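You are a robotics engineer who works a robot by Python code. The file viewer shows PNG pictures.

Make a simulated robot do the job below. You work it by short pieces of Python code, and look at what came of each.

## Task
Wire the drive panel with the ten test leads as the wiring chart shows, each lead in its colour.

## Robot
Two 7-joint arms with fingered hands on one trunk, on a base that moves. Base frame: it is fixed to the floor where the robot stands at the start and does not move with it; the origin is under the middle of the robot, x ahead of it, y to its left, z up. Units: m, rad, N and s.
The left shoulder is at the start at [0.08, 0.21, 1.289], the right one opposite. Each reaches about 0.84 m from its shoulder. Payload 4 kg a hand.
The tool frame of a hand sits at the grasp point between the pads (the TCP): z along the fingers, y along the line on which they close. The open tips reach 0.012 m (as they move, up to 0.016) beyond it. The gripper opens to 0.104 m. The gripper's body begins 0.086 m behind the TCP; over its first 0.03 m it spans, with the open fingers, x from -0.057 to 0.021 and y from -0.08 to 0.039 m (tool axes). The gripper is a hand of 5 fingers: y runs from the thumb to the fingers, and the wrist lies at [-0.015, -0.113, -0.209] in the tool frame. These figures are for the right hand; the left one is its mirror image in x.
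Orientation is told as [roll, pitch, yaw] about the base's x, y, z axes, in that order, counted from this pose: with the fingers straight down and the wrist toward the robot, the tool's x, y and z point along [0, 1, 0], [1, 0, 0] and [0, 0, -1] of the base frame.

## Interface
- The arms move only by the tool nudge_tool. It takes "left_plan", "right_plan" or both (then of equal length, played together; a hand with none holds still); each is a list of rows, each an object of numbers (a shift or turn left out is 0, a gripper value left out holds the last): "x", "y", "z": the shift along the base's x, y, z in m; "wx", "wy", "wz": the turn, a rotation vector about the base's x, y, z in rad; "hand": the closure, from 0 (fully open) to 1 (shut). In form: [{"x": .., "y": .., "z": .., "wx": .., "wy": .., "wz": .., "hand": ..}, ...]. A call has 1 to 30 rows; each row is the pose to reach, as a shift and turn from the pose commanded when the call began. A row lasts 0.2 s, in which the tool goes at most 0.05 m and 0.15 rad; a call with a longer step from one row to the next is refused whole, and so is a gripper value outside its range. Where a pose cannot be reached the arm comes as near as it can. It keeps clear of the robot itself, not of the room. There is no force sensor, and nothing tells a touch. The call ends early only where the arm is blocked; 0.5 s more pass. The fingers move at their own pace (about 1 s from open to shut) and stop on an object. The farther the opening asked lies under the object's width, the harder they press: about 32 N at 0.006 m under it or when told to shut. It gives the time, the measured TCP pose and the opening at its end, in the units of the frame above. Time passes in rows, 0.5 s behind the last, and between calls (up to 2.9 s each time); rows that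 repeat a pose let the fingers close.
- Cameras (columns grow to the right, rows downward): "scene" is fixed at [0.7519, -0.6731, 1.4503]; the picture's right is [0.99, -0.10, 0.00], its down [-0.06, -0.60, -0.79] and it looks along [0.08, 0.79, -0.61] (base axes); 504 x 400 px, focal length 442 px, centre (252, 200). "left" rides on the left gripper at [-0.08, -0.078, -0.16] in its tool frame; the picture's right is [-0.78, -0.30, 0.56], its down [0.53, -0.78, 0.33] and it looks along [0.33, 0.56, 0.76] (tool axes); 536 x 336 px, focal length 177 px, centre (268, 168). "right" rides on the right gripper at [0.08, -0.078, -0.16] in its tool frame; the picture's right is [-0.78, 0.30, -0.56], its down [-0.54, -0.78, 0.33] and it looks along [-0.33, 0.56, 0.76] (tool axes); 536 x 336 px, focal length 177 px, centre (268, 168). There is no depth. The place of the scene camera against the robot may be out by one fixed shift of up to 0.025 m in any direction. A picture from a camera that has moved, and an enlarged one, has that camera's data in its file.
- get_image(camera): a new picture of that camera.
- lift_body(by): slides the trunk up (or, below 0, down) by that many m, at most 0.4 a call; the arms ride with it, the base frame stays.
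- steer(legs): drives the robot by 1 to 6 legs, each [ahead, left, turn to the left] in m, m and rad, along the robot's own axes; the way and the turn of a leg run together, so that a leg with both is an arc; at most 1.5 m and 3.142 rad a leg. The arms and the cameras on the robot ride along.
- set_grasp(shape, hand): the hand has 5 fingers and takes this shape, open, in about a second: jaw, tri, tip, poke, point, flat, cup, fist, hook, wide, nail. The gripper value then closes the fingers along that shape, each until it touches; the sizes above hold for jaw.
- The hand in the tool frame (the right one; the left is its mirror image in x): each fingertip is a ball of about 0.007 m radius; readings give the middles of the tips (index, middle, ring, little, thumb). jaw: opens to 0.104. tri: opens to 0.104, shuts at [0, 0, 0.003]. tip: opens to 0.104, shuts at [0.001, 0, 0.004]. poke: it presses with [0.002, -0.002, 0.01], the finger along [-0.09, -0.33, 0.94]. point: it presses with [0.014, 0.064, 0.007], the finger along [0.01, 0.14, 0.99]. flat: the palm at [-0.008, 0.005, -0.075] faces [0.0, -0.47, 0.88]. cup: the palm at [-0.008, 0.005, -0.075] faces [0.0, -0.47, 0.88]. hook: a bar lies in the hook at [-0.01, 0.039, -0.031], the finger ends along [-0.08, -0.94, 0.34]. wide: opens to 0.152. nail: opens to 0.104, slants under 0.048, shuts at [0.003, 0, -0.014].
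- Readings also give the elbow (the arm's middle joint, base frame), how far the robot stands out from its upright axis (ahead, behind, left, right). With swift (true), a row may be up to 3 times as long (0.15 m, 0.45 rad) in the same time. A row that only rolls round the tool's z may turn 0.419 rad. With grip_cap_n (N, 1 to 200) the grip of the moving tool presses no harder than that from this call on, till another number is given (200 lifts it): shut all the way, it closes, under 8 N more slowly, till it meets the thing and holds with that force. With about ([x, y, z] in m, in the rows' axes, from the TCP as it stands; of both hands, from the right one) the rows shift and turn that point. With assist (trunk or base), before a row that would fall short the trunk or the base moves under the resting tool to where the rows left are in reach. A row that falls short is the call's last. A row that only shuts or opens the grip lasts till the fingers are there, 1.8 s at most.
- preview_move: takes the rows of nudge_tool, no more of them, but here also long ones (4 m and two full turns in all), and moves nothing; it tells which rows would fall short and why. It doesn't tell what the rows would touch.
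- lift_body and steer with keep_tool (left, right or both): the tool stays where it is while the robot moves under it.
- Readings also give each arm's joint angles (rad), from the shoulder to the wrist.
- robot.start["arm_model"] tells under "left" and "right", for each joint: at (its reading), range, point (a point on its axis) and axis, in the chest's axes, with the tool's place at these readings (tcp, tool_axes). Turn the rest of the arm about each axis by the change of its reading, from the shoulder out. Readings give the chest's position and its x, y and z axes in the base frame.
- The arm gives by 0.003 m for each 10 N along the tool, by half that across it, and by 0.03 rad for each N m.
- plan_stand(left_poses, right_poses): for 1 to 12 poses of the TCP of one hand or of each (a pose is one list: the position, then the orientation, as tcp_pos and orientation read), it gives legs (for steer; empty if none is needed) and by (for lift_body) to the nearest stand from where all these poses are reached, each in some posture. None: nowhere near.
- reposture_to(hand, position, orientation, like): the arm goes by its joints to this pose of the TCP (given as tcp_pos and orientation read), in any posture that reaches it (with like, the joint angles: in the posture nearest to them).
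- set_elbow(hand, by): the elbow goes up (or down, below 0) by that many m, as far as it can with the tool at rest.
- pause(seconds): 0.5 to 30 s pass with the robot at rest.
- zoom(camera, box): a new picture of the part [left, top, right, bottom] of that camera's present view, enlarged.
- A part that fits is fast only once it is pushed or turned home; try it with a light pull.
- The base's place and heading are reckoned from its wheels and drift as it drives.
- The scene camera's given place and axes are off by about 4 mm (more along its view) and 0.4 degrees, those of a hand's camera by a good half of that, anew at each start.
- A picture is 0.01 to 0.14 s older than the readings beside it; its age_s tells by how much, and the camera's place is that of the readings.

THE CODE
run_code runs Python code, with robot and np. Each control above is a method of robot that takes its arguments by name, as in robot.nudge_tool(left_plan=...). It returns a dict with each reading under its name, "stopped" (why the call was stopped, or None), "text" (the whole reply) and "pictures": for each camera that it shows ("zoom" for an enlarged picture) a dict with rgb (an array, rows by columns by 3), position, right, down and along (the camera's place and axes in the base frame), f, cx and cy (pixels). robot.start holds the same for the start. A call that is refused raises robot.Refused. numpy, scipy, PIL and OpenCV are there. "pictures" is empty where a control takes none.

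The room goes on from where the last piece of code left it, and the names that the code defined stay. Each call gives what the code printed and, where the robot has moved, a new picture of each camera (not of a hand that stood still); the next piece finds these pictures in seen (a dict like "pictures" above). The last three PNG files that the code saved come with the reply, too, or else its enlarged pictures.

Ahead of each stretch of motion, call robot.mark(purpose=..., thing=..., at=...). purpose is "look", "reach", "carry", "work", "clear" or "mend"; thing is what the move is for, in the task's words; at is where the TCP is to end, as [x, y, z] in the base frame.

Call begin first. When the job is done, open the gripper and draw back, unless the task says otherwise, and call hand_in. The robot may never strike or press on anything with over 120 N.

Request:
begin()

```text
The code runs in /workdir/runs/start0.
t: 0.0
left_tcp_pos: [0.4387, 0.3035, 1.0851]
left_orientation: [-0.001, -0.001, 0.0]
left_gripper_width: 0.1038
left_shape: jaw
left_fingertips: [[-0.007, 0.0579, 0.0028], [0.0104, 0.059, 0.0047], [0.0275, 0.0607, 0.0002], [0.0432, 0.0569, -0.0193], [-0.0003, -0.0585, 0.0024]]
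left_joint angles: [0.487, 0.552, -0.082, 2.094, 0.312, -2.014, -0.178]
left_elbow: [0.2004, 0.2747, 1.0251]
right_tcp_pos: [0.5685, -0.1477, 1.077]
right_orientation: [-0.001, 0.001, 0.0]
right_gripper_width: 0.1033
right_shape: jaw
right_fingertips: [[0.0063, 0.058, 0.0029], [-0.0097, 0.059, 0.0047], [-0.0279, 0.0594, 0.0003], [-0.0426, 0.0565, -0.0194], [0.0003, -0.0585, 0.0024]]
right_joint angles: [0.124, 0.764, -0.344, 1.663, 0.113, -1.751, 0.264]
right_elbow: [0.2712, -0.2394, 1.0582]
trunk travel left (down, up): [-0.664, 0.176]
robot x, y, heading: [0.0004, -0.0019, 0.003]
stands out: [0.644, 0.27, 0.365, 0.297]
chest position: [0.0017, -0.0001, 1.2892]
chest axes: [[1.0, 0.0, -0.0026], [0.0, 1.0, -0.0004], [0.0026, 0.0004, 1.0]]
at 0 s; pictures: scene, right, left
```

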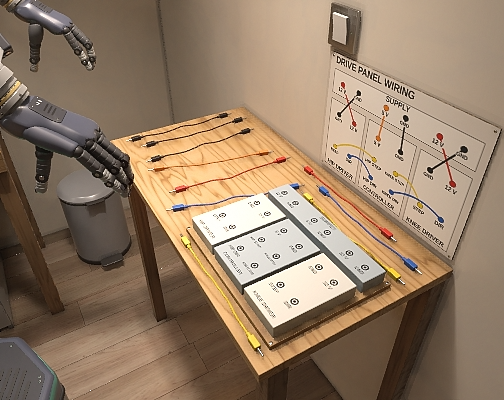

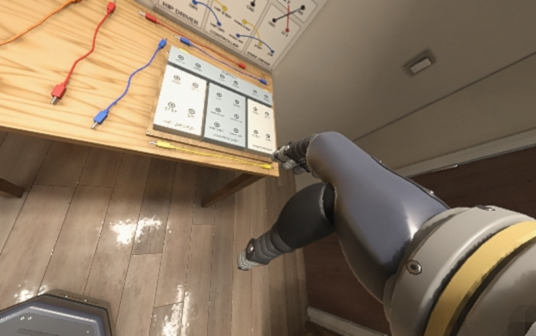

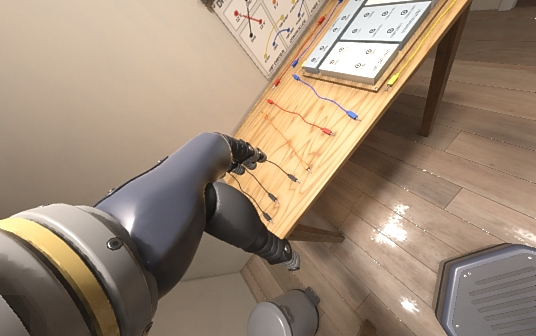

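```python
import numpy as np, json
from PIL import Image
print(robot.start.keys())
for k,v in robot.start.items():
    if k not in ('pictures','text'): print(k, v)
for k,p in robot.start['pictures'].items():
    print(k, {a:(b if a!='rgb' else b.shape) for a,b in p.items()})
z=robot.zoom(camera='scene', box=[320,50,504,270])
print(z['text'])
print({a:(b if a!='rgb' else b.shape) for a,b in z['pictures']['zoom'].items()})
z=robot.zoom(camera='scene', box=[180,170,400,350])
```

```text
dict_keys(['stopped', 'text', 't', 'left_tcp_pos', 'left_orientation', 'left_gripper_width', 'left_shape', 'left_fingertips', 'left_joint angles', 'left_elbow', 'right_tcp_pos', 'right_orientation', 'right_gripper_width', 'right_shape', 'right_fingertips', 'right_joint angles', 'right_elbow', 'trunk travel left (down, up)', 'robot x, y, heading', 'stands out', 'chest position', 'chest axes', 'pictures', 'arm_model'])
stopped None
t 0.0
left_tcp_pos [0.4387, 0.3035, 1.0851]
left_orientation [-0.001, -0.001, 0.0]
left_gripper_width 0.1038
left_shape jaw
left_fingertips [[-0.007, 0.0579, 0.0028], [0.0104, 0.059, 0.0047], [0.0275, 0.0607, 0.0002], [0.0432, 0.0569, -0.0193], [-0.0003, -0.0585, 0.0024]]
left_joint angles [0.487, 0.552, -0.082, 2.094, 0.312, -2.014, -0.178]
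left_elbow [0.2004, 0.2747, 1.0251]
right_tcp_pos [0.5685, -0.1477, 1.077]
right_orientation [-0.001, 0.001, 0.0]
right_gripper_width 0.1033
right_shape jaw
right_fingertips [[0.0063, 0.058, 0.0029], [-0.0097, 0.059, 0.0047], [-0.0279, 0.0594, 0.0003], [-0.0426, 0.0565, -0.0194], [0.0003, -0.0585, 0.0024]]
right_joint angles [0.124, 0.764, -0.344, 1.663, 0.113, -1.751, 0.264]
right_elbow [0.2712, -0.2394, 1.0582]
trunk travel left (down, up) [-0.664, 0.176]
robot x, y, heading [0.0004, -0.0019, 0.003]
stands out [0.644, 0.27, 0.365, 0.297]
chest position [0.0017, -0.0001, 1.2892]
chest axes [[1.0, 0.0, -0.0026], [0.0, 1.0, -0.0004], [0.0026, 0.0004, 1.0]]
arm_model {'left': {'at': [0.4873, 0.55083, -0.08133, 2.09492, 0.31329, -2.01359, -0.1775], 'range': [[-1.8675, 1.8675], [-1.15192, 2.16421], [-2.56563, 2.56563], [0.03491, 2.56563], [-2.86234, 2.86234], [-2.00713, 2.00713], [-3.00197, 3.00197]], 'point': [[0.0765, 0.2095, 0.0704], [0.0767, 0.2095, 0.0004], [0.1185, 0.2316, -0.0762], [0.2003, 0.2766, -0.2653], [0.2275, 0.2844, -0.1714], [0.3191, 0.3169, 0.0079], [0.3614, 0.3169, -0.0478]], 'axis': [[-0.0026, -0.0004, 1.0], [0.4682, -0.8836, 0.0009], [-0.4647, -0.2454, 0.8508], [0.4057, -0.9131, -0.0418], [-0.4489, -0.1592, -0.8793], [0.1406, -0.9843, 0.1064], [-0.6051, -0.0004, 0.7962]], 'slides': [False, False, False, False, False, False, False], 'tcp': [0.4334, 0.302, -0.2008], 'tool_axes': [[0.0, 1.0, 0.0004], [1.0, 0.0, 0.0041], [0.0041, 0.0004, -1.0]]}, 'right': {'at': [0.12479, 0.76515, -0.34313, 1.6626, 0.11397, -1.75057, 0.26354], 'range': [[-1.8675, 1.8675], [-1.15192, 2.16421], [-2.56563, 2.56563], [0.03491, 2.56563], [-2.86234, 2.86234], [-2.00713, 2.00713], [-3.00197, 3.00197]], 'point': [[0.0765, -0.2105, 0.0702], [0.0767, -0.2105, 0.0002], [0.1387, -0.2182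, -0.0645], [0.2691, -0.2412, -0.2287], [0.3163, -0.2154, -0.1467], [0.4485, -0.1632, -0.0003], [0.4908, -0.1632, -0.0561]], 'axis': [[0.0026, 0.0004, -1.0], [-0.1244, -0.9922, -0.0007], [0.6892, -0.0859, -0.7195], [0.123, -0.9647, 0.233], [0.6479, 0.2559, 0.7175], [0.2077, -0.9655, 0.1568], [0.6051, 0.0009, -0.7961]], 'slides': [False, False, False, False, False, False, False], 'tcp': [0.5628, -0.148, -0.2091], 'tool_axes': [[-0.0004, 1.0, 0.0009], [1.0, 0.0004, 0.0042], [0.0042, 0.0009, -1.0]]}}
scene {'position': array([ 0.7519, -0.6731,  1.4503]), 'right': array([ 0.9945, -0.1045,  0.    ]), 'down': array([-0.0635, -0.6045, -0.794 ]), 'along': array([ 0.083 ,  0.7897, -0.6079]), 'f': 442.1, 'cx': 252.0, 'cy': 200.0, 'age_s': 0.026, 'rgb': (400, 504, 3)}
right {'position': array([ 0.4896, -0.067 ,  1.2349]), 'right': array([ 0.2966, -0.7769,  0.5555]), 'down': array([-0.777 , -0.5346, -0.3327]), 'along': array([ 0.5553, -0.3329, -0.762 ]), 'f': 176.8, 'cx': 268.0, 'cy': 168.0, 'age_s': 0.046, 'rgb': (336, 536, 3)}
left {'position': array([0.3604, 0.223 , 1.2437]), 'right': array([-0.2962, -0.7767, -0.5558]), 'down': array([-0.7777,  0.534 , -0.3316]), 'along': array([ 0.5544,  0.334 , -0.7623]), 'f': 176.8, 'cx': 268.0, 'cy': 168.0, 'age_s': 0.042, 'rgb': (336, 536, 3)}
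1.82 times; it has an f, cx and cy of its own
{'position': array([ 0.7519, -0.6731,  1.4503]), 'right': array([ 0.9945, -0.1045,  0.    ]), 'down': array([-0.0635, -0.6045, -0.794 ]), 'along': array([ 0.083 ,  0.7897, -0.6079]), 'f': 803.8, 'cx': 45.8, 'cy': 272.7, 'age_s': 0.026, 'rgb': (400, 504, 3)}
at 0 s; pictures: 002_zoom.png, 003_zoom.png
```

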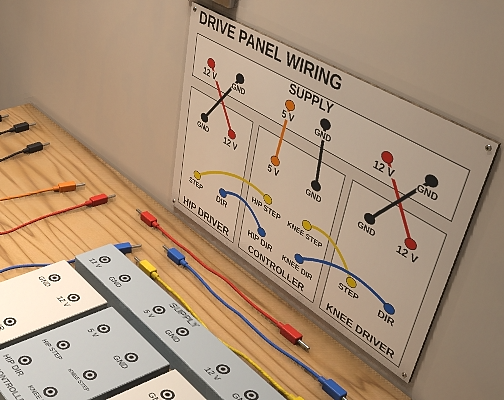

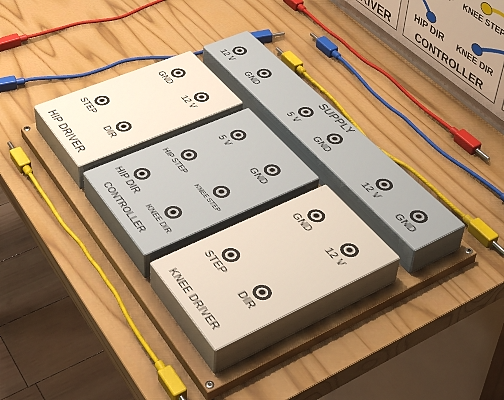

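```python
def Z(cam, box, name=None, scale=2):
    z=robot.zoom(camera=cam, box=box)['pictures']['zoom']
    if name:
        im=Image.fromarray(z['rgb']); im=im.resize((im.width*scale, im.height*scale), Image.LANCZOS); im.save(name)
    return z
z1=Z('scene',[120,100,260,211],'a.png')
z2=Z('scene',[265,145,435,280],'b.png')
z3=Z('scene',[160,180,300,370],'c.png')
```

```text
at 0 s; pictures: a.png, b.png, c.png
```

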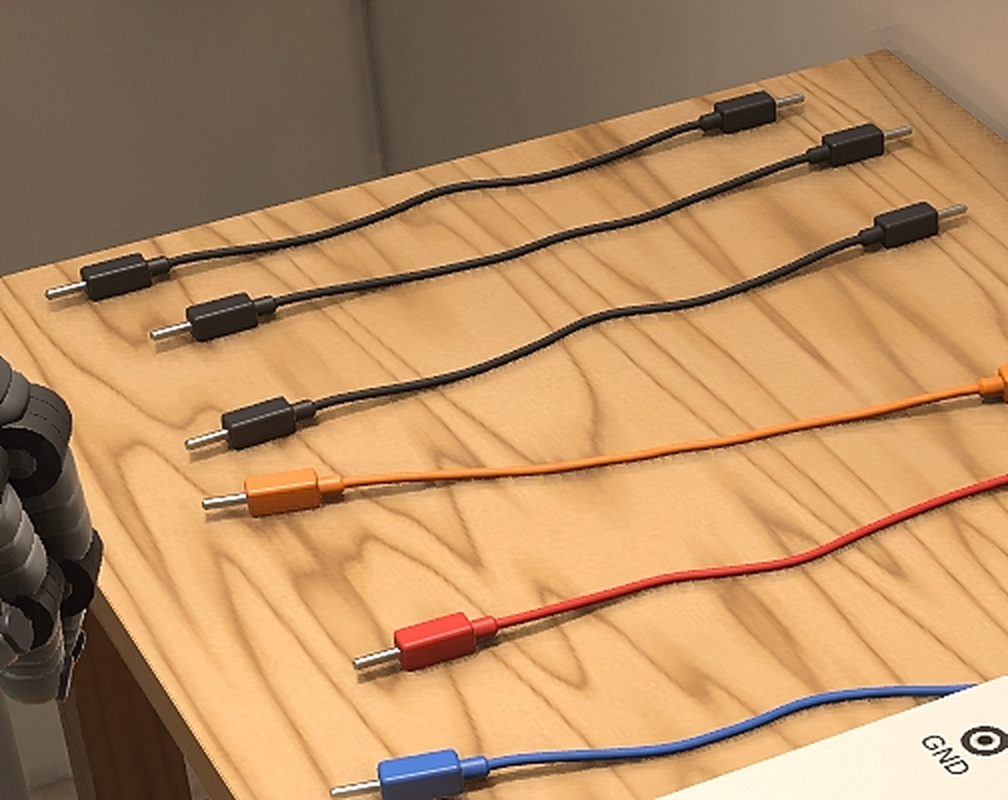

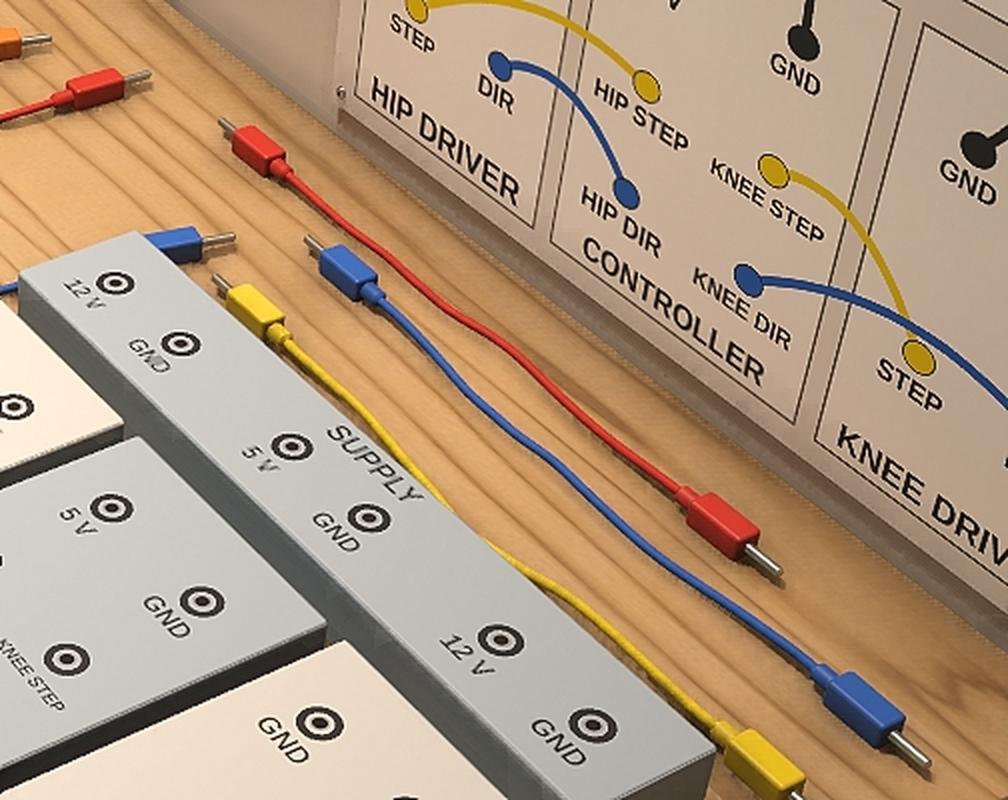

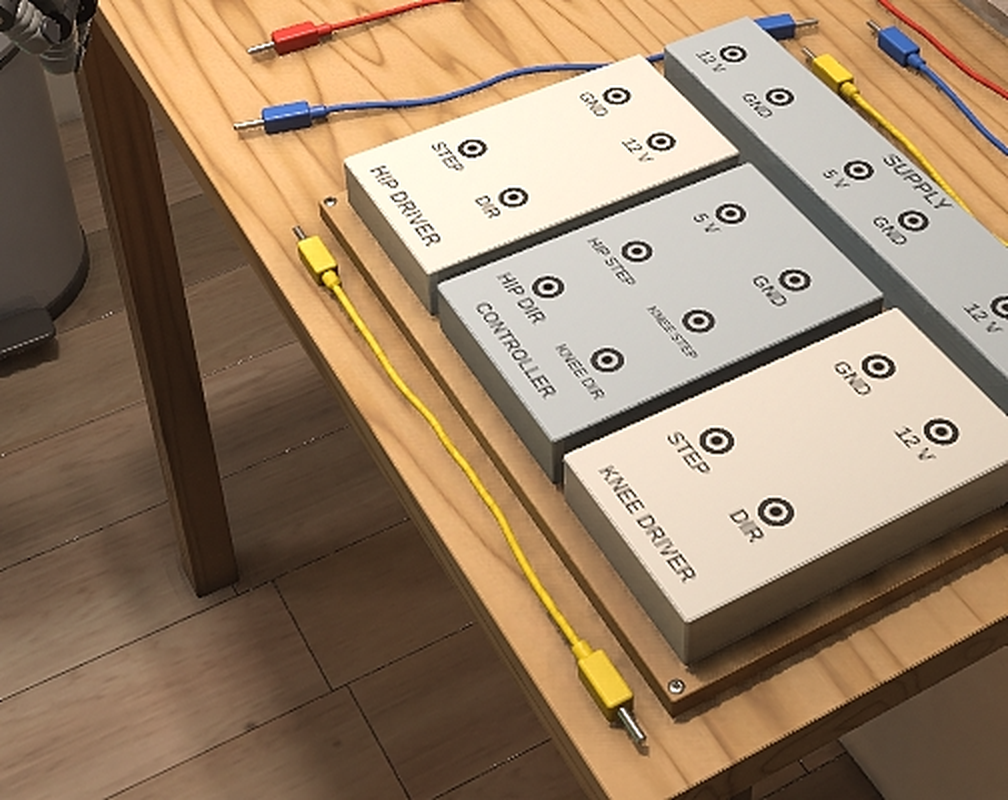

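```python
zr=Z('right',[140,30,290,180],'a.png')
zl=Z('left',[290,0,440,100],'b.png')
zr2=Z('right',[0,0,180,135],'c.png')
for z in (zr,zl,zr2): print({a:(b if a!='rgb' else b.shape) for a,b in z.items()})
```

```text
{'position': array([ 0.4896, -0.067 ,  1.2349]), 'right': array([ 0.2966, -0.7769,  0.5555]), 'down': array([-0.777 , -0.5346, -0.3327]), 'along': array([ 0.5553, -0.3329, -0.762 ]), 'f': 396.1, 'cx': 386.7, 'cy': 309.1, 'age_s': 0.046, 'rgb': (336, 536, 3)}
{'position': array([0.3604, 0.223 , 1.2437]), 'right': array([-0.2962, -0.7767, -0.5558]), 'down': array([-0.7777,  0.534 , -0.3316]), 'along': array([ 0.5544,  0.334 , -0.7623]), 'f': 594.2, 'cx': -57.9, 'cy': 564.5, 'age_s': 0.042, 'rgb': (336, 536, 3)}
{'position': array([ 0.4896, -0.067 ,  1.2349]), 'right': array([ 0.2966, -0.7769,  0.5555]), 'down': array([-0.777 , -0.5346, -0.3327]), 'along': array([ 0.5553, -0.3329, -0.762 ]), 'f': 440.1, 'cx': 667.0, 'cy': 418.1, 'age_s': 0.046, 'rgb': (336, 536, 3)}
at 0 s; pictures: a.png, b.png, c.png
```

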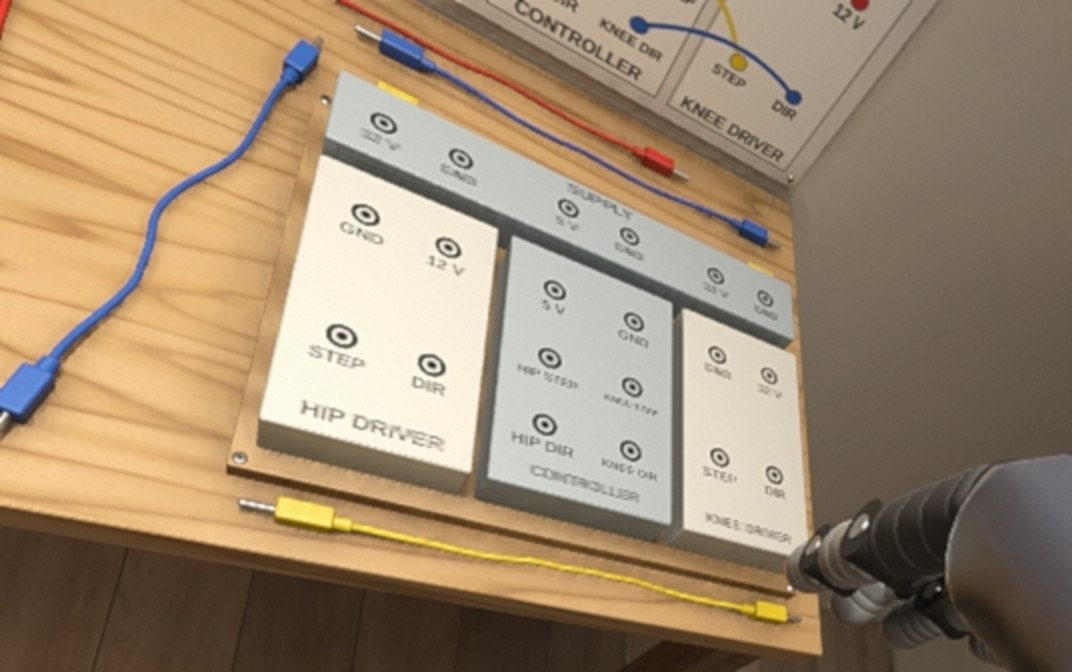

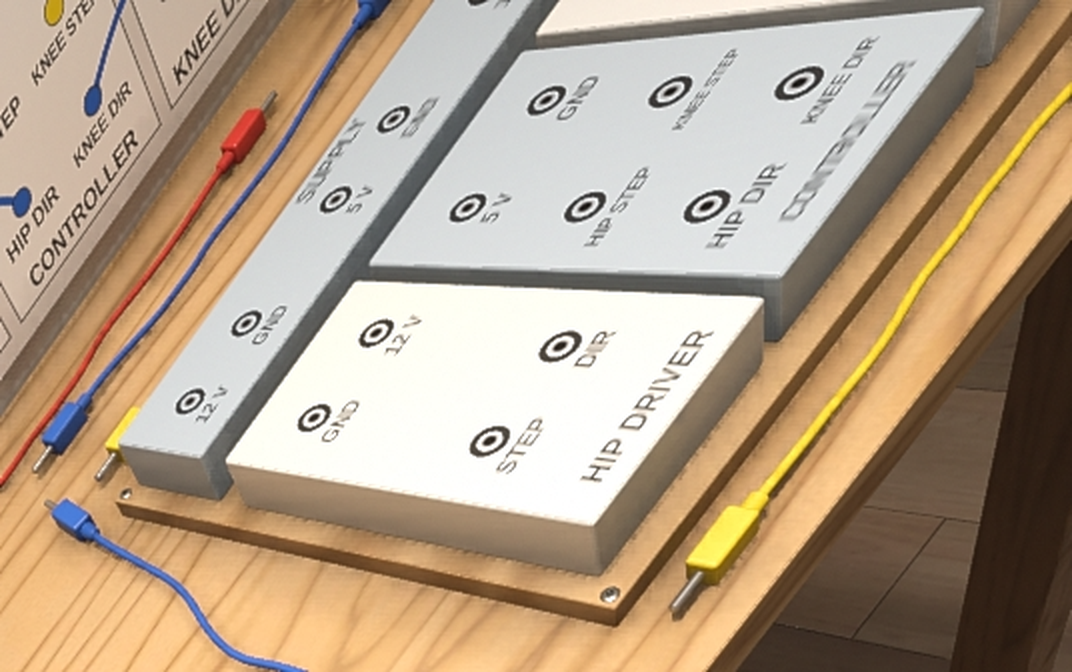

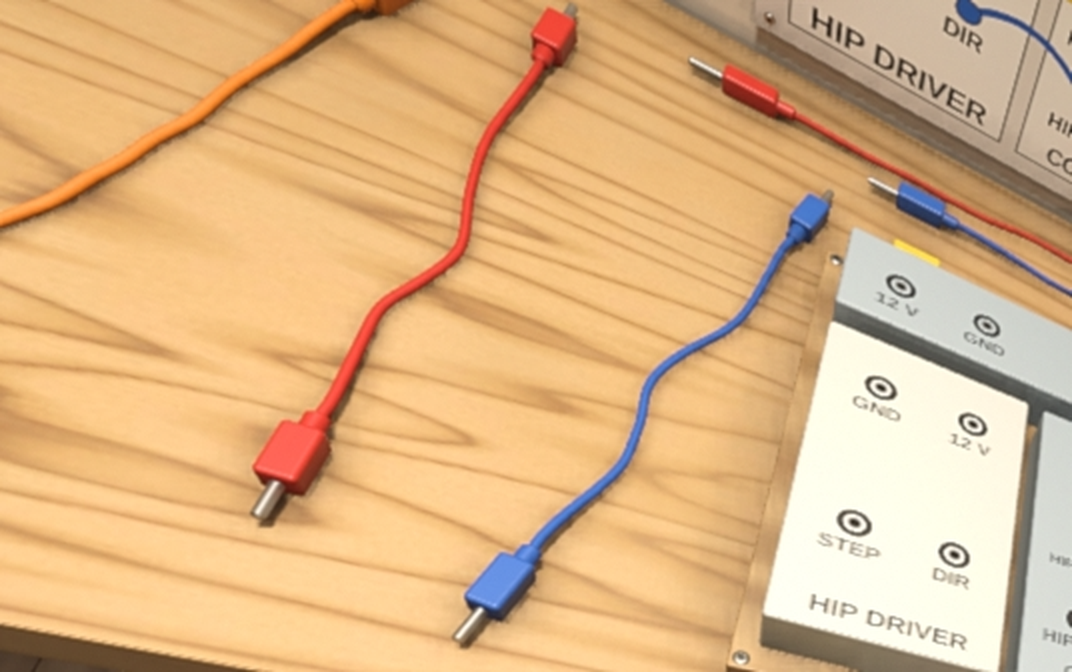

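```python
import cv2
from scipy.optimize import least_squares
from scipy.spatial.transform import Rotation as Rot
def ray(p,u,v):
    d=p['along']+p['right']*(u-p['cx'])/p['f']+p['down']*(v-p['cy'])/p['f']
    return np.array(p['position']), d/np.linalg.norm(d)
def proj(p,X):
    d=np.asarray(X)-p['position']; z=d@p['along']
    return np.stack([p['cx']+p['f']*(d@p['right'])/z, p['cy']+p['f']*(d@p['down'])/z],-1)
def tri(rays):
    A=np.zeros((3,3));b=np.zeros(3)
    for o,d in rays:
        M=np.eye(3)-np.outer(d,d);A+=M;b+=M@o
    X=np.linalg.solve(A,b)
    return X,[np.linalg.norm(np.cross(X-o,d)) for o,d in rays]
def onz(p,u,v,z):
    o,d=ray(p,u,v); return o+d*(z-o[2])/d[2]
pr={'S12a':(383,123),'SGa':(461,159),'S5':(568,208),'SGb':(629,236),'S12c':(715,276),'SGc':(765,298),
'HG':(365,214),'H12':(448,247),'HS':(341,335),'HD':(431,365),'C5':(554,290),'CG':(633,322),'CHS':(549,358),'CKS':(632,387),'CHD':(544,425),'CKD':(630,451),
'KG':(717,355),'K12':(769,376),'KS':(719,457),'KD':(774,475)}
pl={'S12a':(190,401),'SGa':(246,324),'S5':(335,199),'SGb':(393,119),'HG':(314,418),'H12':(376,333),'HS':(490,441),'HD':(560,347),'C5':(467,208),'CG':(546,100),'CHS':(585,208),'CKS':(670,92),'CHD':(707,207),'CKD':(799,83)}
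ps={'S12a':(733,54),'SGa':(779,97),'S5':(858,170),'SGb':(913,221),'HG':(616,96),'H12':(661,142),'HS':(472,148),'HD':(513,197),'C5':(730,214),'CG':(795,280),'CHS':(636,251),'CKS':(698,321),'CHD':(548,287),'CKD':(607,360),'KG':(878,366),'K12':(940,431),'KS':(716,440),'KD':(775,512)}
for k in pr:
    rs=[ray(zr,pr[k][0]/2,pr[k][1]/2)]
    if k in pl: 
        rs.append(ray(zl,pl[k][0]/2,pl[k][1]/2)); print(k,'RL',*[np.round(x,4) for x in tri(rs)])
    if k in ps:
        print(k,'RS',*[np.round(x,4) for x in tri([rs[0],ray(z3,ps[k][0]/2,ps[k][1]/2)])])
```

```text
S12a RL [0.9089 0.1131 0.8435] [0.0027 0.0027]
S12a RS [0.9059 0.1128 0.855 ] [0.0044 0.0044]
SGa RL [0.9282 0.0728 0.8421] [0.0029 0.0029]
SGa RS [0.9233 0.0726 0.8555] [0.0044 0.0044]
S5 RL [0.9562 0.0096 0.8424] [0.0029 0.0029]
S5 RS [0.9513 0.0109 0.8553] [0.0044 0.0044]
SGb RL [ 0.9744 -0.0307  0.8421] [0.0031 0.0031]
SGb RS [ 0.9694 -0.0286  0.8551] [0.0044 0.0044]
HG RL [0.8425 0.0835 0.8429] [0.0027 0.0027]
HG RS [0.8394 0.083  0.8554] [0.0041 0.0041]
H12 RL [0.861  0.0431 0.8425] [0.0028 0.0028]
H12 RS [0.8577 0.0435 0.8551] [0.0041 0.0041]
HS RL [0.7648 0.0488 0.8427] [0.0025 0.0025]
HS RS [0.7627 0.0487 0.8557] [0.0039 0.0039]
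HD RL [0.7833 0.0083 0.8416] [0.0024 0.0024]
HD RS [0.7803 0.0091 0.8555] [0.0042 0.0042]
C5 RL [ 0.8876 -0.0155  0.8418] [0.0027 0.0027]
C5 RS [ 0.8833 -0.0139  0.8549] [0.0043 0.0043]
CG RL [ 0.9097 -0.0652  0.8415] [0.0028 0.0028]
CG RS [ 0.9054 -0.0624  0.8546] [0.0046 0.0046]
CHS RL [ 0.8393 -0.0374  0.841 ] [0.0027 0.0027]
CHS RS [ 0.835  -0.0354  0.8553] [0.0042 0.0042]
CKS RL [ 0.8623 -0.0874  0.8404] [0.0028 0.0028]
CKS RS [ 0.8571 -0.0841  0.8552] [0.0042 0.0042]
CHD RL [ 0.7953 -0.0572  0.8406] [0.0024 0.0024]
CHD RS [ 0.7918 -0.0548  0.855 ] [0.0043 0.0043]
CKD RL [ 0.8181 -0.1072  0.8402] [0.0025 0.0025]
CKD RS [ 0.8136 -0.1033  0.8549] [0.0042 0.0042]
KG RS [ 0.9311 -0.1202  0.8552] [0.0046 0.0046]
K12 RS [ 0.9485 -0.16    0.8554] [0.0046 0.0046]
KS RS [ 0.8541 -0.1541  0.855 ] [0.0042 0.0042]
KD RS [ 0.8719 -0.1941  0.8548] [0.0042 0.0042]
at 0 s; pictures: none, as the robot has not moved
```

```python
import time, pickle
SZ={'scene':(504,400),'left':(536,336),'right':(536,336)}
def zoom_at(cam,c,k=6):
    W,H=SZ[cam]; w,h=W/k,H/k
    l=float(np.clip(c[0]-w/2,0,W-w)); t=float(np.clip(c[1]-h/2,0,H-h))
    return robot.zoom(camera=cam,box=[l,t,l+w,t+h])['pictures']['zoom']
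t0=time.time()
z=zoom_at('scene',(176,208),6)
print(time.time()-t0, z['f'],z['cx'],z['cy'])
def save(z,name,s=2):
    im=Image.fromarray(z['rgb'] if isinstance(z,dict) else z); im.resize((int(im.width*s),int(im.height*s)),Image.LANCZOS).save(name)
save(z,'a.png')
z=zoom_at('scene',(265,330),6); save(z,'b.png')
z=Z('scene',[0,80,150,210],'c.png')
```

```text
1.0696134567260742 2652.6 708.0 152.0
at 0 s; pictures: a.png, b.png, c.png
```

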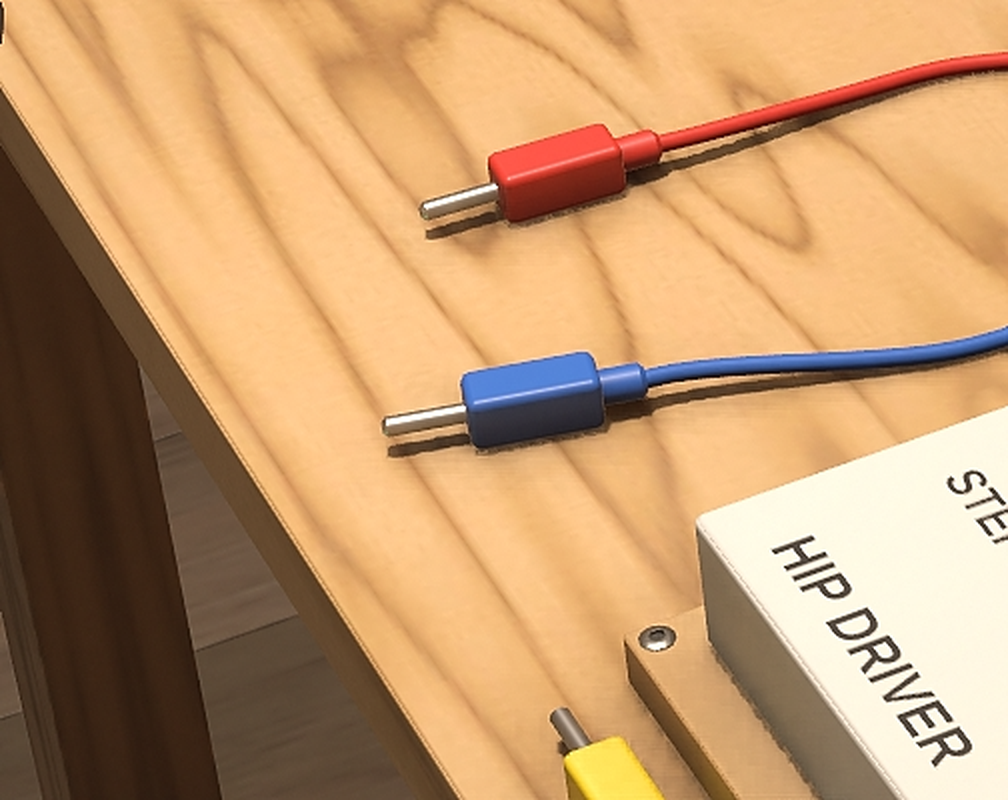

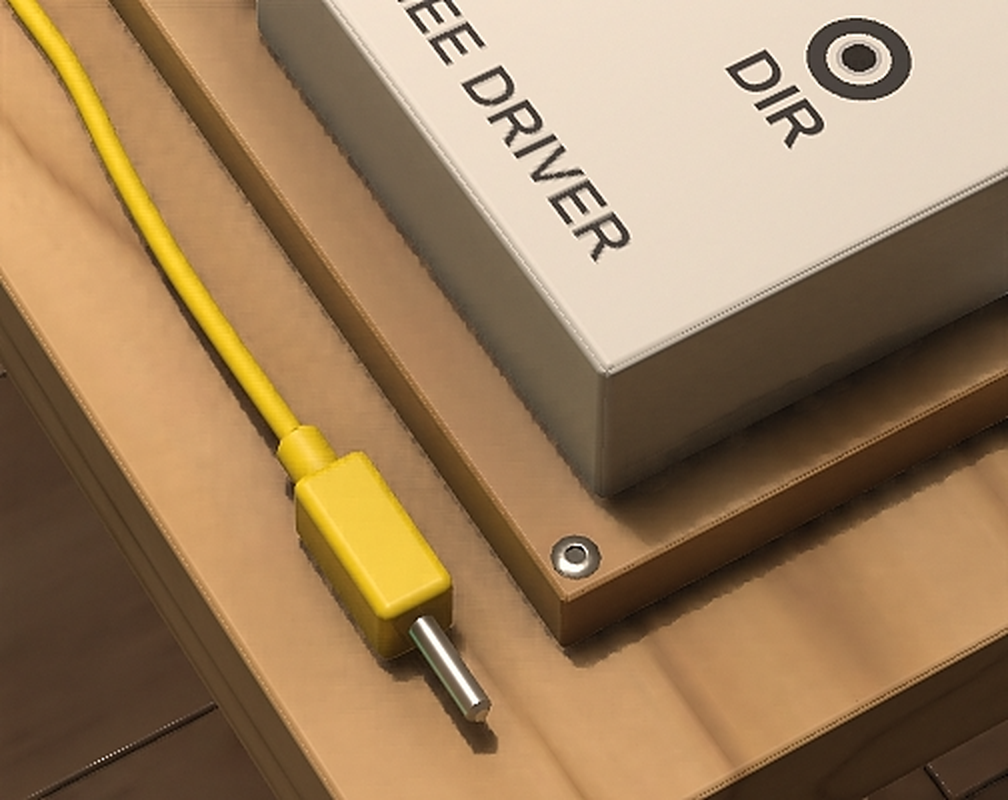

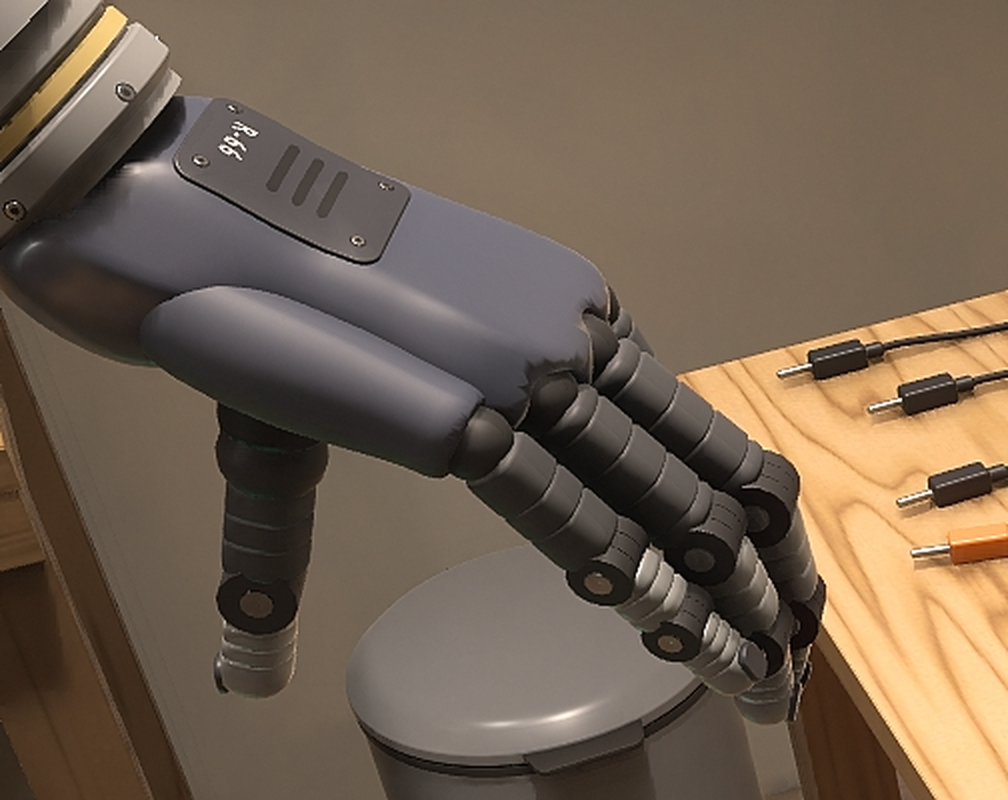

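```python
def rectify(p,c,half=0.02,res=0.0001,ax=(np.array([1.,0,0]),np.array([0,1.,0]))):
    n=int(round(half/res)); g=np.arange(-n,n+1)*res
    A,B=np.meshgrid(g,g)
    X=np.asarray(c)+A[...,None]*ax[0]+B[...,None]*ax[1]
    uv=proj(p,X)-0.5
    return cv2.remap(p['rgb'],uv[...,0].astype(np.float32),uv[...,1].astype(np.float32),cv2.INTER_CUBIC,borderMode=cv2.BORDER_REPLICATE),g
def base_cam(cam):
    return robot.get_image(camera=cam)['pictures'][cam]
def ring_templ(res,ro=0.008,ri=0.0047,rh=0.0026):
    n=int(round((ro+0.0015)/res)); g=np.arange(-n,n+1)*res; A,B=np.meshgrid(g,g); r=np.hypot(A,B)
    s=lambda x:1/(1+np.exp(-x/0.00015))
    T=1-(s(ro-r)*s(r-ri))-s(rh-r)
    M=(r<ro+0.0015)
    return T.astype(np.float32),M.astype(np.float32),n
def find_ring(p,c,half=0.022,res=0.0001):
    im,g=rectify(p,c,half,res); G=im.astype(np.float32).mean(2)
    T,M,n=ring_templ(res)
    r=cv2.matchTemplate(G,T,cv2.TM_CCOEFF_NORMED,mask=M); r=np.nan_to_num(r,nan=-1,posinf=-1,neginf=-1)
    j,i=np.unravel_index(r.argmax(),r.shape)
    X=np.asarray(c)+np.array([g[i+n],g[j+n],0])
    return X,float(r.max()),im
P0={c:base_cam(c) for c in SZ}
S0={k:onz(zr,pr[k][0]/2,pr[k][1]/2,0.843) for k in pr}
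obs0={c:{} for c in SZ}
tiles=[]
for cam in SZ:
    row=[]
    for k in S0:
        if cam=='left' and k not in pl: continue
        if cam=='right': c=S0[k]
        elif cam=='left': c=onz(zl,pl[k][0]/2,pl[k][1]/2,0.843)
        else: c=S0[k]+np.array([-0.004,0.008,0.012])
        z=zoom_at(cam,proj(P0[cam],c),6)
        X,sc,im=find_ring(z,c)
        obs0[cam][k]=proj(P0[cam],X); row.append(im)
        print(cam,k,np.round(X,4),round(sc,2))
    tiles.append(np.hstack(row[:4]))
save(np.vstack(tiles),'a.png',0.7)
```

```text
scene S12a [0.9089 0.1193 0.855 ] 0.81
scene SGa [0.927  0.0794 0.855 ] 0.81
scene S5 [0.9552 0.0169 0.855 ] 0.81
scene SGb [ 0.9732 -0.0229  0.855 ] 0.8
scene S12c [ 1.0013 -0.0855  0.855 ] 0.81
scene SGc [ 1.0194 -0.1254  0.855 ] 0.81
scene HG [0.8426 0.089  0.855 ] 0.83
scene H12 [0.8605 0.0492 0.855 ] 0.82
scene HS [0.7655 0.0539 0.855 ] 0.82
scene HD [0.7834 0.0142 0.855 ] 0.82
scene C5 [ 0.8867 -0.0087  0.855 ] 0.8
scene CG [ 0.9088 -0.0576  0.855 ] 0.8
scene CHS [ 0.8386 -0.0305  0.855 ] 0.8
scene CKS [ 0.8606 -0.0794  0.855 ] 0.8
scene CHD [ 0.795  -0.0503  0.855 ] 0.79
scene CKD [ 0.817  -0.0992  0.855 ] 0.8
scene KG [ 0.935  -0.1156  0.855 ] 0.81
scene K12 [ 0.9529 -0.1555  0.855 ] 0.8
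scene KS [ 0.8576 -0.1506  0.855 ] 0.81
scene KD [ 0.8755 -0.1904  0.855 ] 0.8
left S12a [0.9047 0.1131 0.843 ] 0.83
left SGa [0.9223 0.073  0.843 ] 0.83
left S5 [0.9496 0.0105 0.843 ] 0.82
left SGb [ 0.9669 -0.0293  0.843 ] 0.82
left HG [0.8384 0.0835 0.843 ] 0.83
left H12 [0.856  0.0435 0.843 ] 0.81
left HS [0.7611 0.0489 0.843 ] 0.83
left HD [0.7787 0.009  0.843 ] 0.83
left C5 [ 0.8813 -0.0145  0.843 ] 0.82
left CG [ 0.9028 -0.0634  0.843 ] 0.81
left CHS [ 0.8332 -0.036   0.843 ] 0.81
left CKS [ 0.8547 -0.0849  0.843 ] 0.81
left CHD [ 0.7896 -0.0555  0.843 ] 0.81
left CKD [ 0.8111 -0.1043  0.843 ] 0.81
right S12a [0.9133 0.1144 0.843 ] 0.87
right SGa [0.9316 0.0738 0.843 ] 0.88
right S5 [0.9601 0.0101 0.843 ] 0.87
right SGb [ 0.9783 -0.0304  0.843 ] 0.87
right S12c [ 1.0067 -0.0941  0.843 ] 0.88
right SGc [ 1.025  -0.1347  0.843 ] 0.87
right HG [0.8458 0.0842 0.843 ] 0.87
right H12 [0.8639 0.0437 0.843 ] 0.87
right HS [0.7672 0.0491 0.843 ] 0.88
right HD [0.7853 0.0086 0.843 ] 0.87
right C5 [ 0.8904 -0.0153  0.843 ] 0.87
right CG [ 0.9127 -0.0651  0.843 ] 0.87
right CHS [ 0.8413 -0.0371  0.843 ] 0.87
right CKS [ 0.8636 -0.0869  0.843 ] 0.87
right CHD [ 0.7969 -0.0569  0.843 ] 0.87
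right CKD [ 0.8192 -0.1067  0.843 ] 0.87
right KG [ 0.9391 -0.1241  0.843 ] 0.86
right K12 [ 0.9573 -0.1648  0.843 ] 0.86
right KS [ 0.8604 -0.1591  0.843 ] 0.86
right KD [ 0.8785 -0.1996  0.843 ] 0.86
at 0 s; pictures: a.png
```

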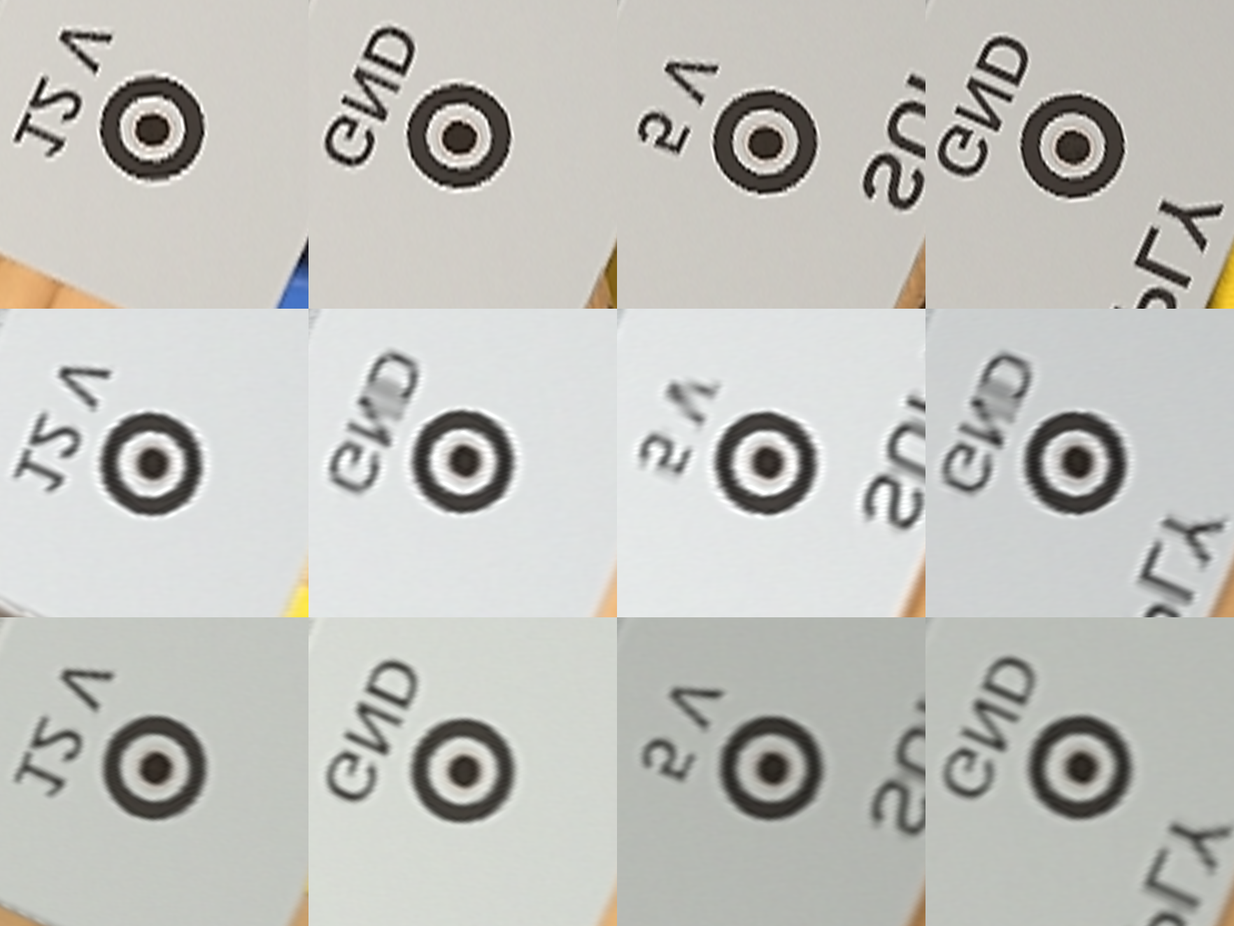

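```python
def adj(p,d):
    R=Rot.from_rotvec(d[3:]).as_matrix(); q=dict(p)
    q['position']=np.array(p['position'])+d[:3]
    for a in ('right','down','along'): q[a]=R@p[a]
    return q
names=list(S0)
def res0(x):
    r=[]
    for i,c in enumerate(['scene','left','right']):
        d=x[i*6:i*6+6]; q=adj(P0[c],d)
        sp,sr=((0.014,0.006) if c=='scene' else (0.002,0.003))
        r+=list(d[:3]/sp)+list(d[3:]/sr)
        for k,uv in obs0[c].items():
            j=names.index(k); X=np.array([x[19+2*j],x[20+2*j],x[18]])
            r+=list((proj(q,X)-uv)/0.04)
    return np.array(r)
x0=np.r_[np.zeros(18),0.845,np.concatenate([S0[k][:2] for k in names])]
s=least_squares(res0,x0,x_scale=0.001)
print(s.cost, np.round(s.x[:18].reshape(3,6),4), s.x[18])
C=np.linalg.inv(s.jac.T@s.jac); print(np.sqrt(np.diag(C))[:21].round(4))
SK={k:np.array([s.x[19+2*j],s.x[20+2*j],s.x[18]]) for j,k in enumerate(names)}
dcam0={c:s.x[i*6:i*6+6] for i,c in enumerate(['scene','left','right'])}
d=SK['S12a']-SK['SGc']; th=np.arctan2(d[1],d[0])-np.pi/2; print('th',np.degrees(th))
U=np.array([np.cos(th),np.sin(th),0]);V=np.array([-np.sin(th),np.cos(th),0])
for k in names: print(k,SK[k].round(4), round(SK[k]@U,4), round(SK[k]@V,4))
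```

```text
4.8355325743857795 [[-0.0026 -0.0075 -0.0066 -0.0006  0.0043 -0.0032]
 [ 0.     -0.0002  0.0009 -0.0041 -0.0039  0.0014]
 [ 0.      0.0004 -0.0008 -0.0002  0.0026 -0.0005]] 0.8465268080435201
[0.0035 0.0063 0.0032 0.0014 0.0012 0.0022 0.0015 0.0019 0.0015 0.0011
 0.0012 0.002  0.0015 0.0018 0.0015 0.0012 0.0015 0.002  0.0034 0.0042
 0.0018]
th 24.068219000669238
S12a [0.9065 0.1119 0.8465] 0.8734 -0.2675
SGa [0.9244 0.0719 0.8465] 0.8734 -0.3114
S5 [0.9525 0.0091 0.8465] 0.8734 -0.3801
SGb [ 0.9703 -0.0309  0.8465] 0.8733 -0.4239
S12c [ 0.9983 -0.0936  0.8465] 0.8733 -0.4926
SGc [ 1.0162 -0.1337  0.8465] 0.8734 -0.5365
HG [0.8401 0.0823 0.8465] 0.8006 -0.2675
H12 [0.8579 0.0423 0.8465] 0.8006 -0.3113
HS [0.7627 0.0477 0.8465] 0.7158 -0.2674
HD [0.7805 0.0078 0.8465] 0.7158 -0.3112
C5 [ 0.8839 -0.016   0.8465] 0.8005 -0.375
CG [ 0.9058 -0.065   0.8465] 0.8005 -0.4288
CHS [ 0.8356 -0.0374  0.8465] 0.7477 -0.375
CKS [ 0.8575 -0.0865  0.8465] 0.7477 -0.4287
CHD [ 0.7919 -0.0569  0.8465] 0.6998 -0.3749
CKD [ 0.8138 -0.106   0.8465] 0.6999 -0.4287
KG [ 0.9318 -0.1233  0.8465] 0.8005 -0.4926
K12 [ 0.9497 -0.1633  0.8465] 0.8005 -0.5364
KS [ 0.8543 -0.1577  0.8465] 0.7157 -0.4924
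KD [ 0.8722 -0.1978  0.8465] 0.7157 -0.5363
at 0 s; pictures: none, as the robot has not moved
```

```python
def mosaic(cam,box,k=4):
    W,H=SZ[cam]; w,h=W/k,H/k
    l,t,r,b=box; out=np.zeros((int((b-t)*k),int((r-l)*k),3),np.uint8)
    p=None
    y=t
    while y<b:
        x=l
        while x<r:
            xx=min(x,W-w);yy=min(y,H-h)
            z=robot.zoom(camera=cam,box=[xx,yy,xx+w,yy+h])['pictures']['zoom']
            ox=W/2*k-z['cx']-l*k; oy=H/2*k-z['cy']-t*k
            M=np.float32([[1,0,ox],[0,1,oy]])
            im=cv2.warpAffine(z['rgb'],M,(out.shape[1],out.shape[0]),flags=cv2.INTER_LINEAR,borderMode=cv2.BORDER_REPLICATE)
            m=cv2.warpAffine(np.ones((H,W),np.uint8),M,(out.shape[1],out.shape[0]),flags=cv2.INTER_NEAREST)>0
            out[m]=im[m]; p=dict(z)
            x+=w
        y+=h
    p['rgb']=out;p['cx']=(W/2-l)*k;p['cy']=(H/2-t)*k
    return p
MS0=adj(mosaic('scene',[100,90,478,390],4),dcam0['scene'])
def UV(u,v,z): return U*u+V*v+np.array([0,0,z])
def topview(p,z,ur=(0.55,1.1),vr=(-0.68,0.36),res=0.0008,grid=True):
    us=np.arange(ur[1],ur[0],-res); vs=np.arange(vr[1],vr[0],-res)
    X=us[:,None,None]*U+vs[None,:,None]*V+np.array([0,0,z])
    uv=proj(p,X)-0.5
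    im=cv2.remap(p['rgb'],uv[...,0].astype(np.float32),uv[...,1].astype(np.float32),cv2.INTER_LINEAR)
    if grid:
        for u in np.arange(np.ceil(ur[0]*20)/20,ur[1],0.05):
            y=int(round((ur[1]-u)/res)); cv2.line(im,(0,y),(8,y),(0,255,0),1); cv2.putText(im,'%.2f'%u,(10,y+4),0,0.4,(0,255,0),1)
        for v in np.arange(np.ceil(vr[0]*20)/20,vr[1],0.05):
            x=int(round((vr[1]-v)/res)); cv2.line(im,(x,0),(x,8),(0,255,0),1); cv2.putText(im,'%.2f'%v,(x-16,20),0,0.4,(0,255,0),1)
    return im
zl_=adj(zl,dcam0['left']); zr_=adj(zr,dcam0['right']); zr2_=adj(zr2,dcam0['right']); z3_=adj(z3,dcam0['scene']); z2_=adj(z2,dcam0['scene']); z1_=adj(z1,dcam0['scene'])
def T2(*a):
    X,e=tri([ray(p,u/2,v/2) for p,u,v in a]); return np.round([X@U,X@V,X[2]],4),np.round(e,4)
print('screw',T2((zl_,610,595),(zr_,239,458),(z3_,330,202)))
print('plate bottom corner',T2((zl_,615,624),(zr_,227,472),(z3_,321,216)))
print('yellow pin',T2((zl_,677,612),(zr_,241,503),(z3_,297,229)))
print('blue pin',T2((zr2_,460,637),(z3_,236,127)))
print('red pin',T2((zr2_,261,514),(z3_,250,50)))
print('blue back pin',T2((zl_,37,469),(zr_,358,30),(z2_,308,239)))
print('hip corner',T2((zl_,594,524),(zr_,259,420),(z3_,345,160)))
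Image.fromarray(topview(MS0,0.816)).save('a.png')
```

```text
screw (array([ 0.649 , -0.2353,  0.8164]), array([0.0002, 0.0002, 0.0002]))
plate bottom corner (array([ 0.6451, -0.2313,  0.806 ]), array([0.0004, 0.0003, 0.0007]))
yellow pin (array([ 0.6278, -0.2394,  0.8097]), array([0.0011, 0.0006, 0.0007]))
blue pin (array([ 0.6323, -0.1468,  0.8113]), array([0.0004, 0.0004]))
red pin (array([ 0.6645, -0.086 ,  0.812 ]), array([0.0001, 0.0001]))
blue back pin (array([ 0.9864, -0.2435,  0.8108]), array([0.0003, 0.0002, 0.0005]))
hip corner (array([ 0.6566, -0.2413,  0.8448]), array([0.0003, 0.0008, 0.0007]))
at 0 s; pictures: a.png
```

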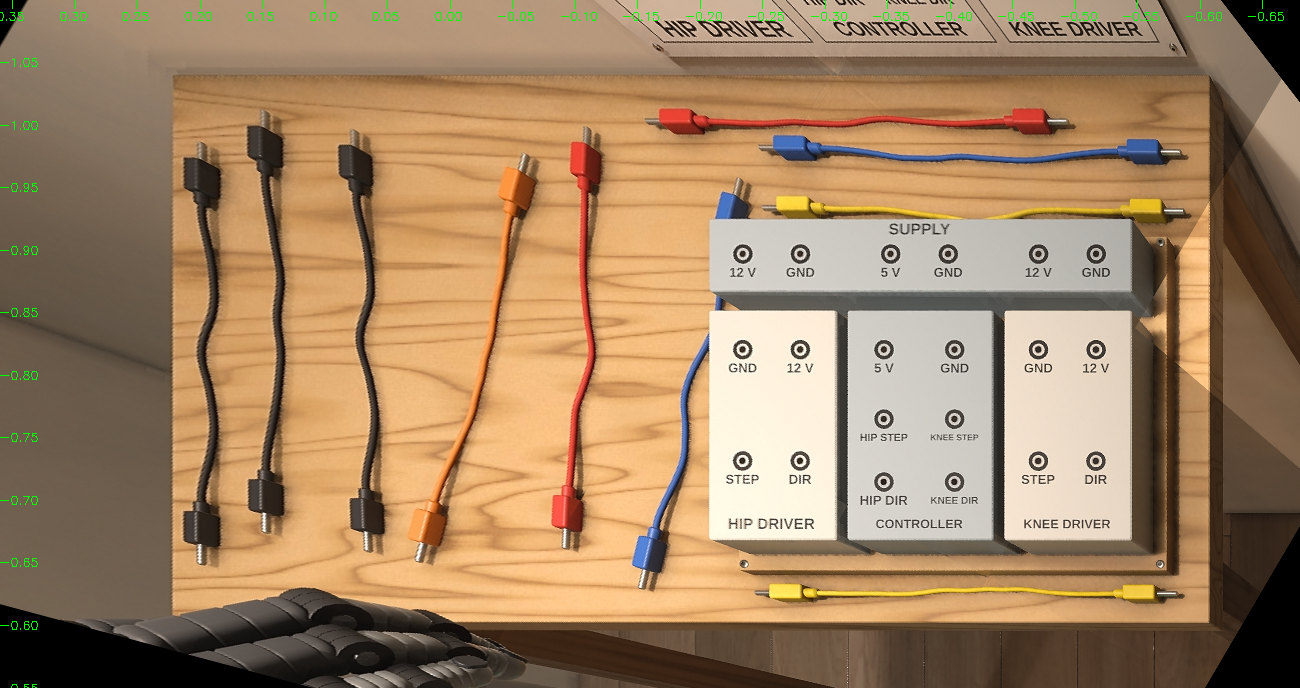

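```python
robot.mark(purpose='reach',thing='test lead',at=[0.5685,-0.1477,1.077])
r=robot.set_grasp(shape='tip',hand='right')
print(r['text'])
za=Z('scene',[0,80,150,210],'a.png')
zb=Z('right',[200,100,400,300],'b.png')
```

```text
t: 0.9
left_tcp_pos: [0.4387, 0.303, 1.0854]
left_orientation: [-0.001, -0.001, 0.0]
left_gripper_width: 0.1038
left_shape: jaw
left_fingertips: [[-0.007, 0.0579, 0.0028], [0.0104, 0.059, 0.0047], [0.0275, 0.0607, 0.0002], [0.0432, 0.0569, -0.0193], [-0.0003, -0.0585, 0.0024]]
left_joint angles: [0.485, 0.553, -0.082, 2.094, 0.312, -2.016, -0.176]
left_elbow: [0.2044, 0.2795, 1.0249]
right_tcp_pos: [0.5687, -0.148, 1.0773]
right_orientation: [-0.001, 0.001, 0.0]
right_gripper_width: 0.1029
right_shape: tip
right_fingertips: [[0.0009, 0.0583, 0.0035], [-0.009, -0.0032, -0.0439], [-0.025, -0.0071, -0.0525], [-0.037, -0.008, -0.0548], [0.0003, -0.0585, 0.0024]]
right_joint angles: [0.126, 0.766, -0.342, 1.662, 0.113, -1.751, 0.264]
right_elbow: [0.2729, -0.2398, 1.0596]
trunk travel left (down, up): [-0.664, 0.176]
robot x, y, heading: [0.0004, -0.0019, 0.003]
stands out: [0.635, 0.27, 0.365, 0.297]
chest position: [0.0017, -0.0001, 1.2892]
chest axes: [[1.0, 0.0, -0.0025], [0.0, 1.0, -0.0004], [0.0025, 0.0004, 1.0]]
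at 1 s; pictures: scene, a.png, b.png
```

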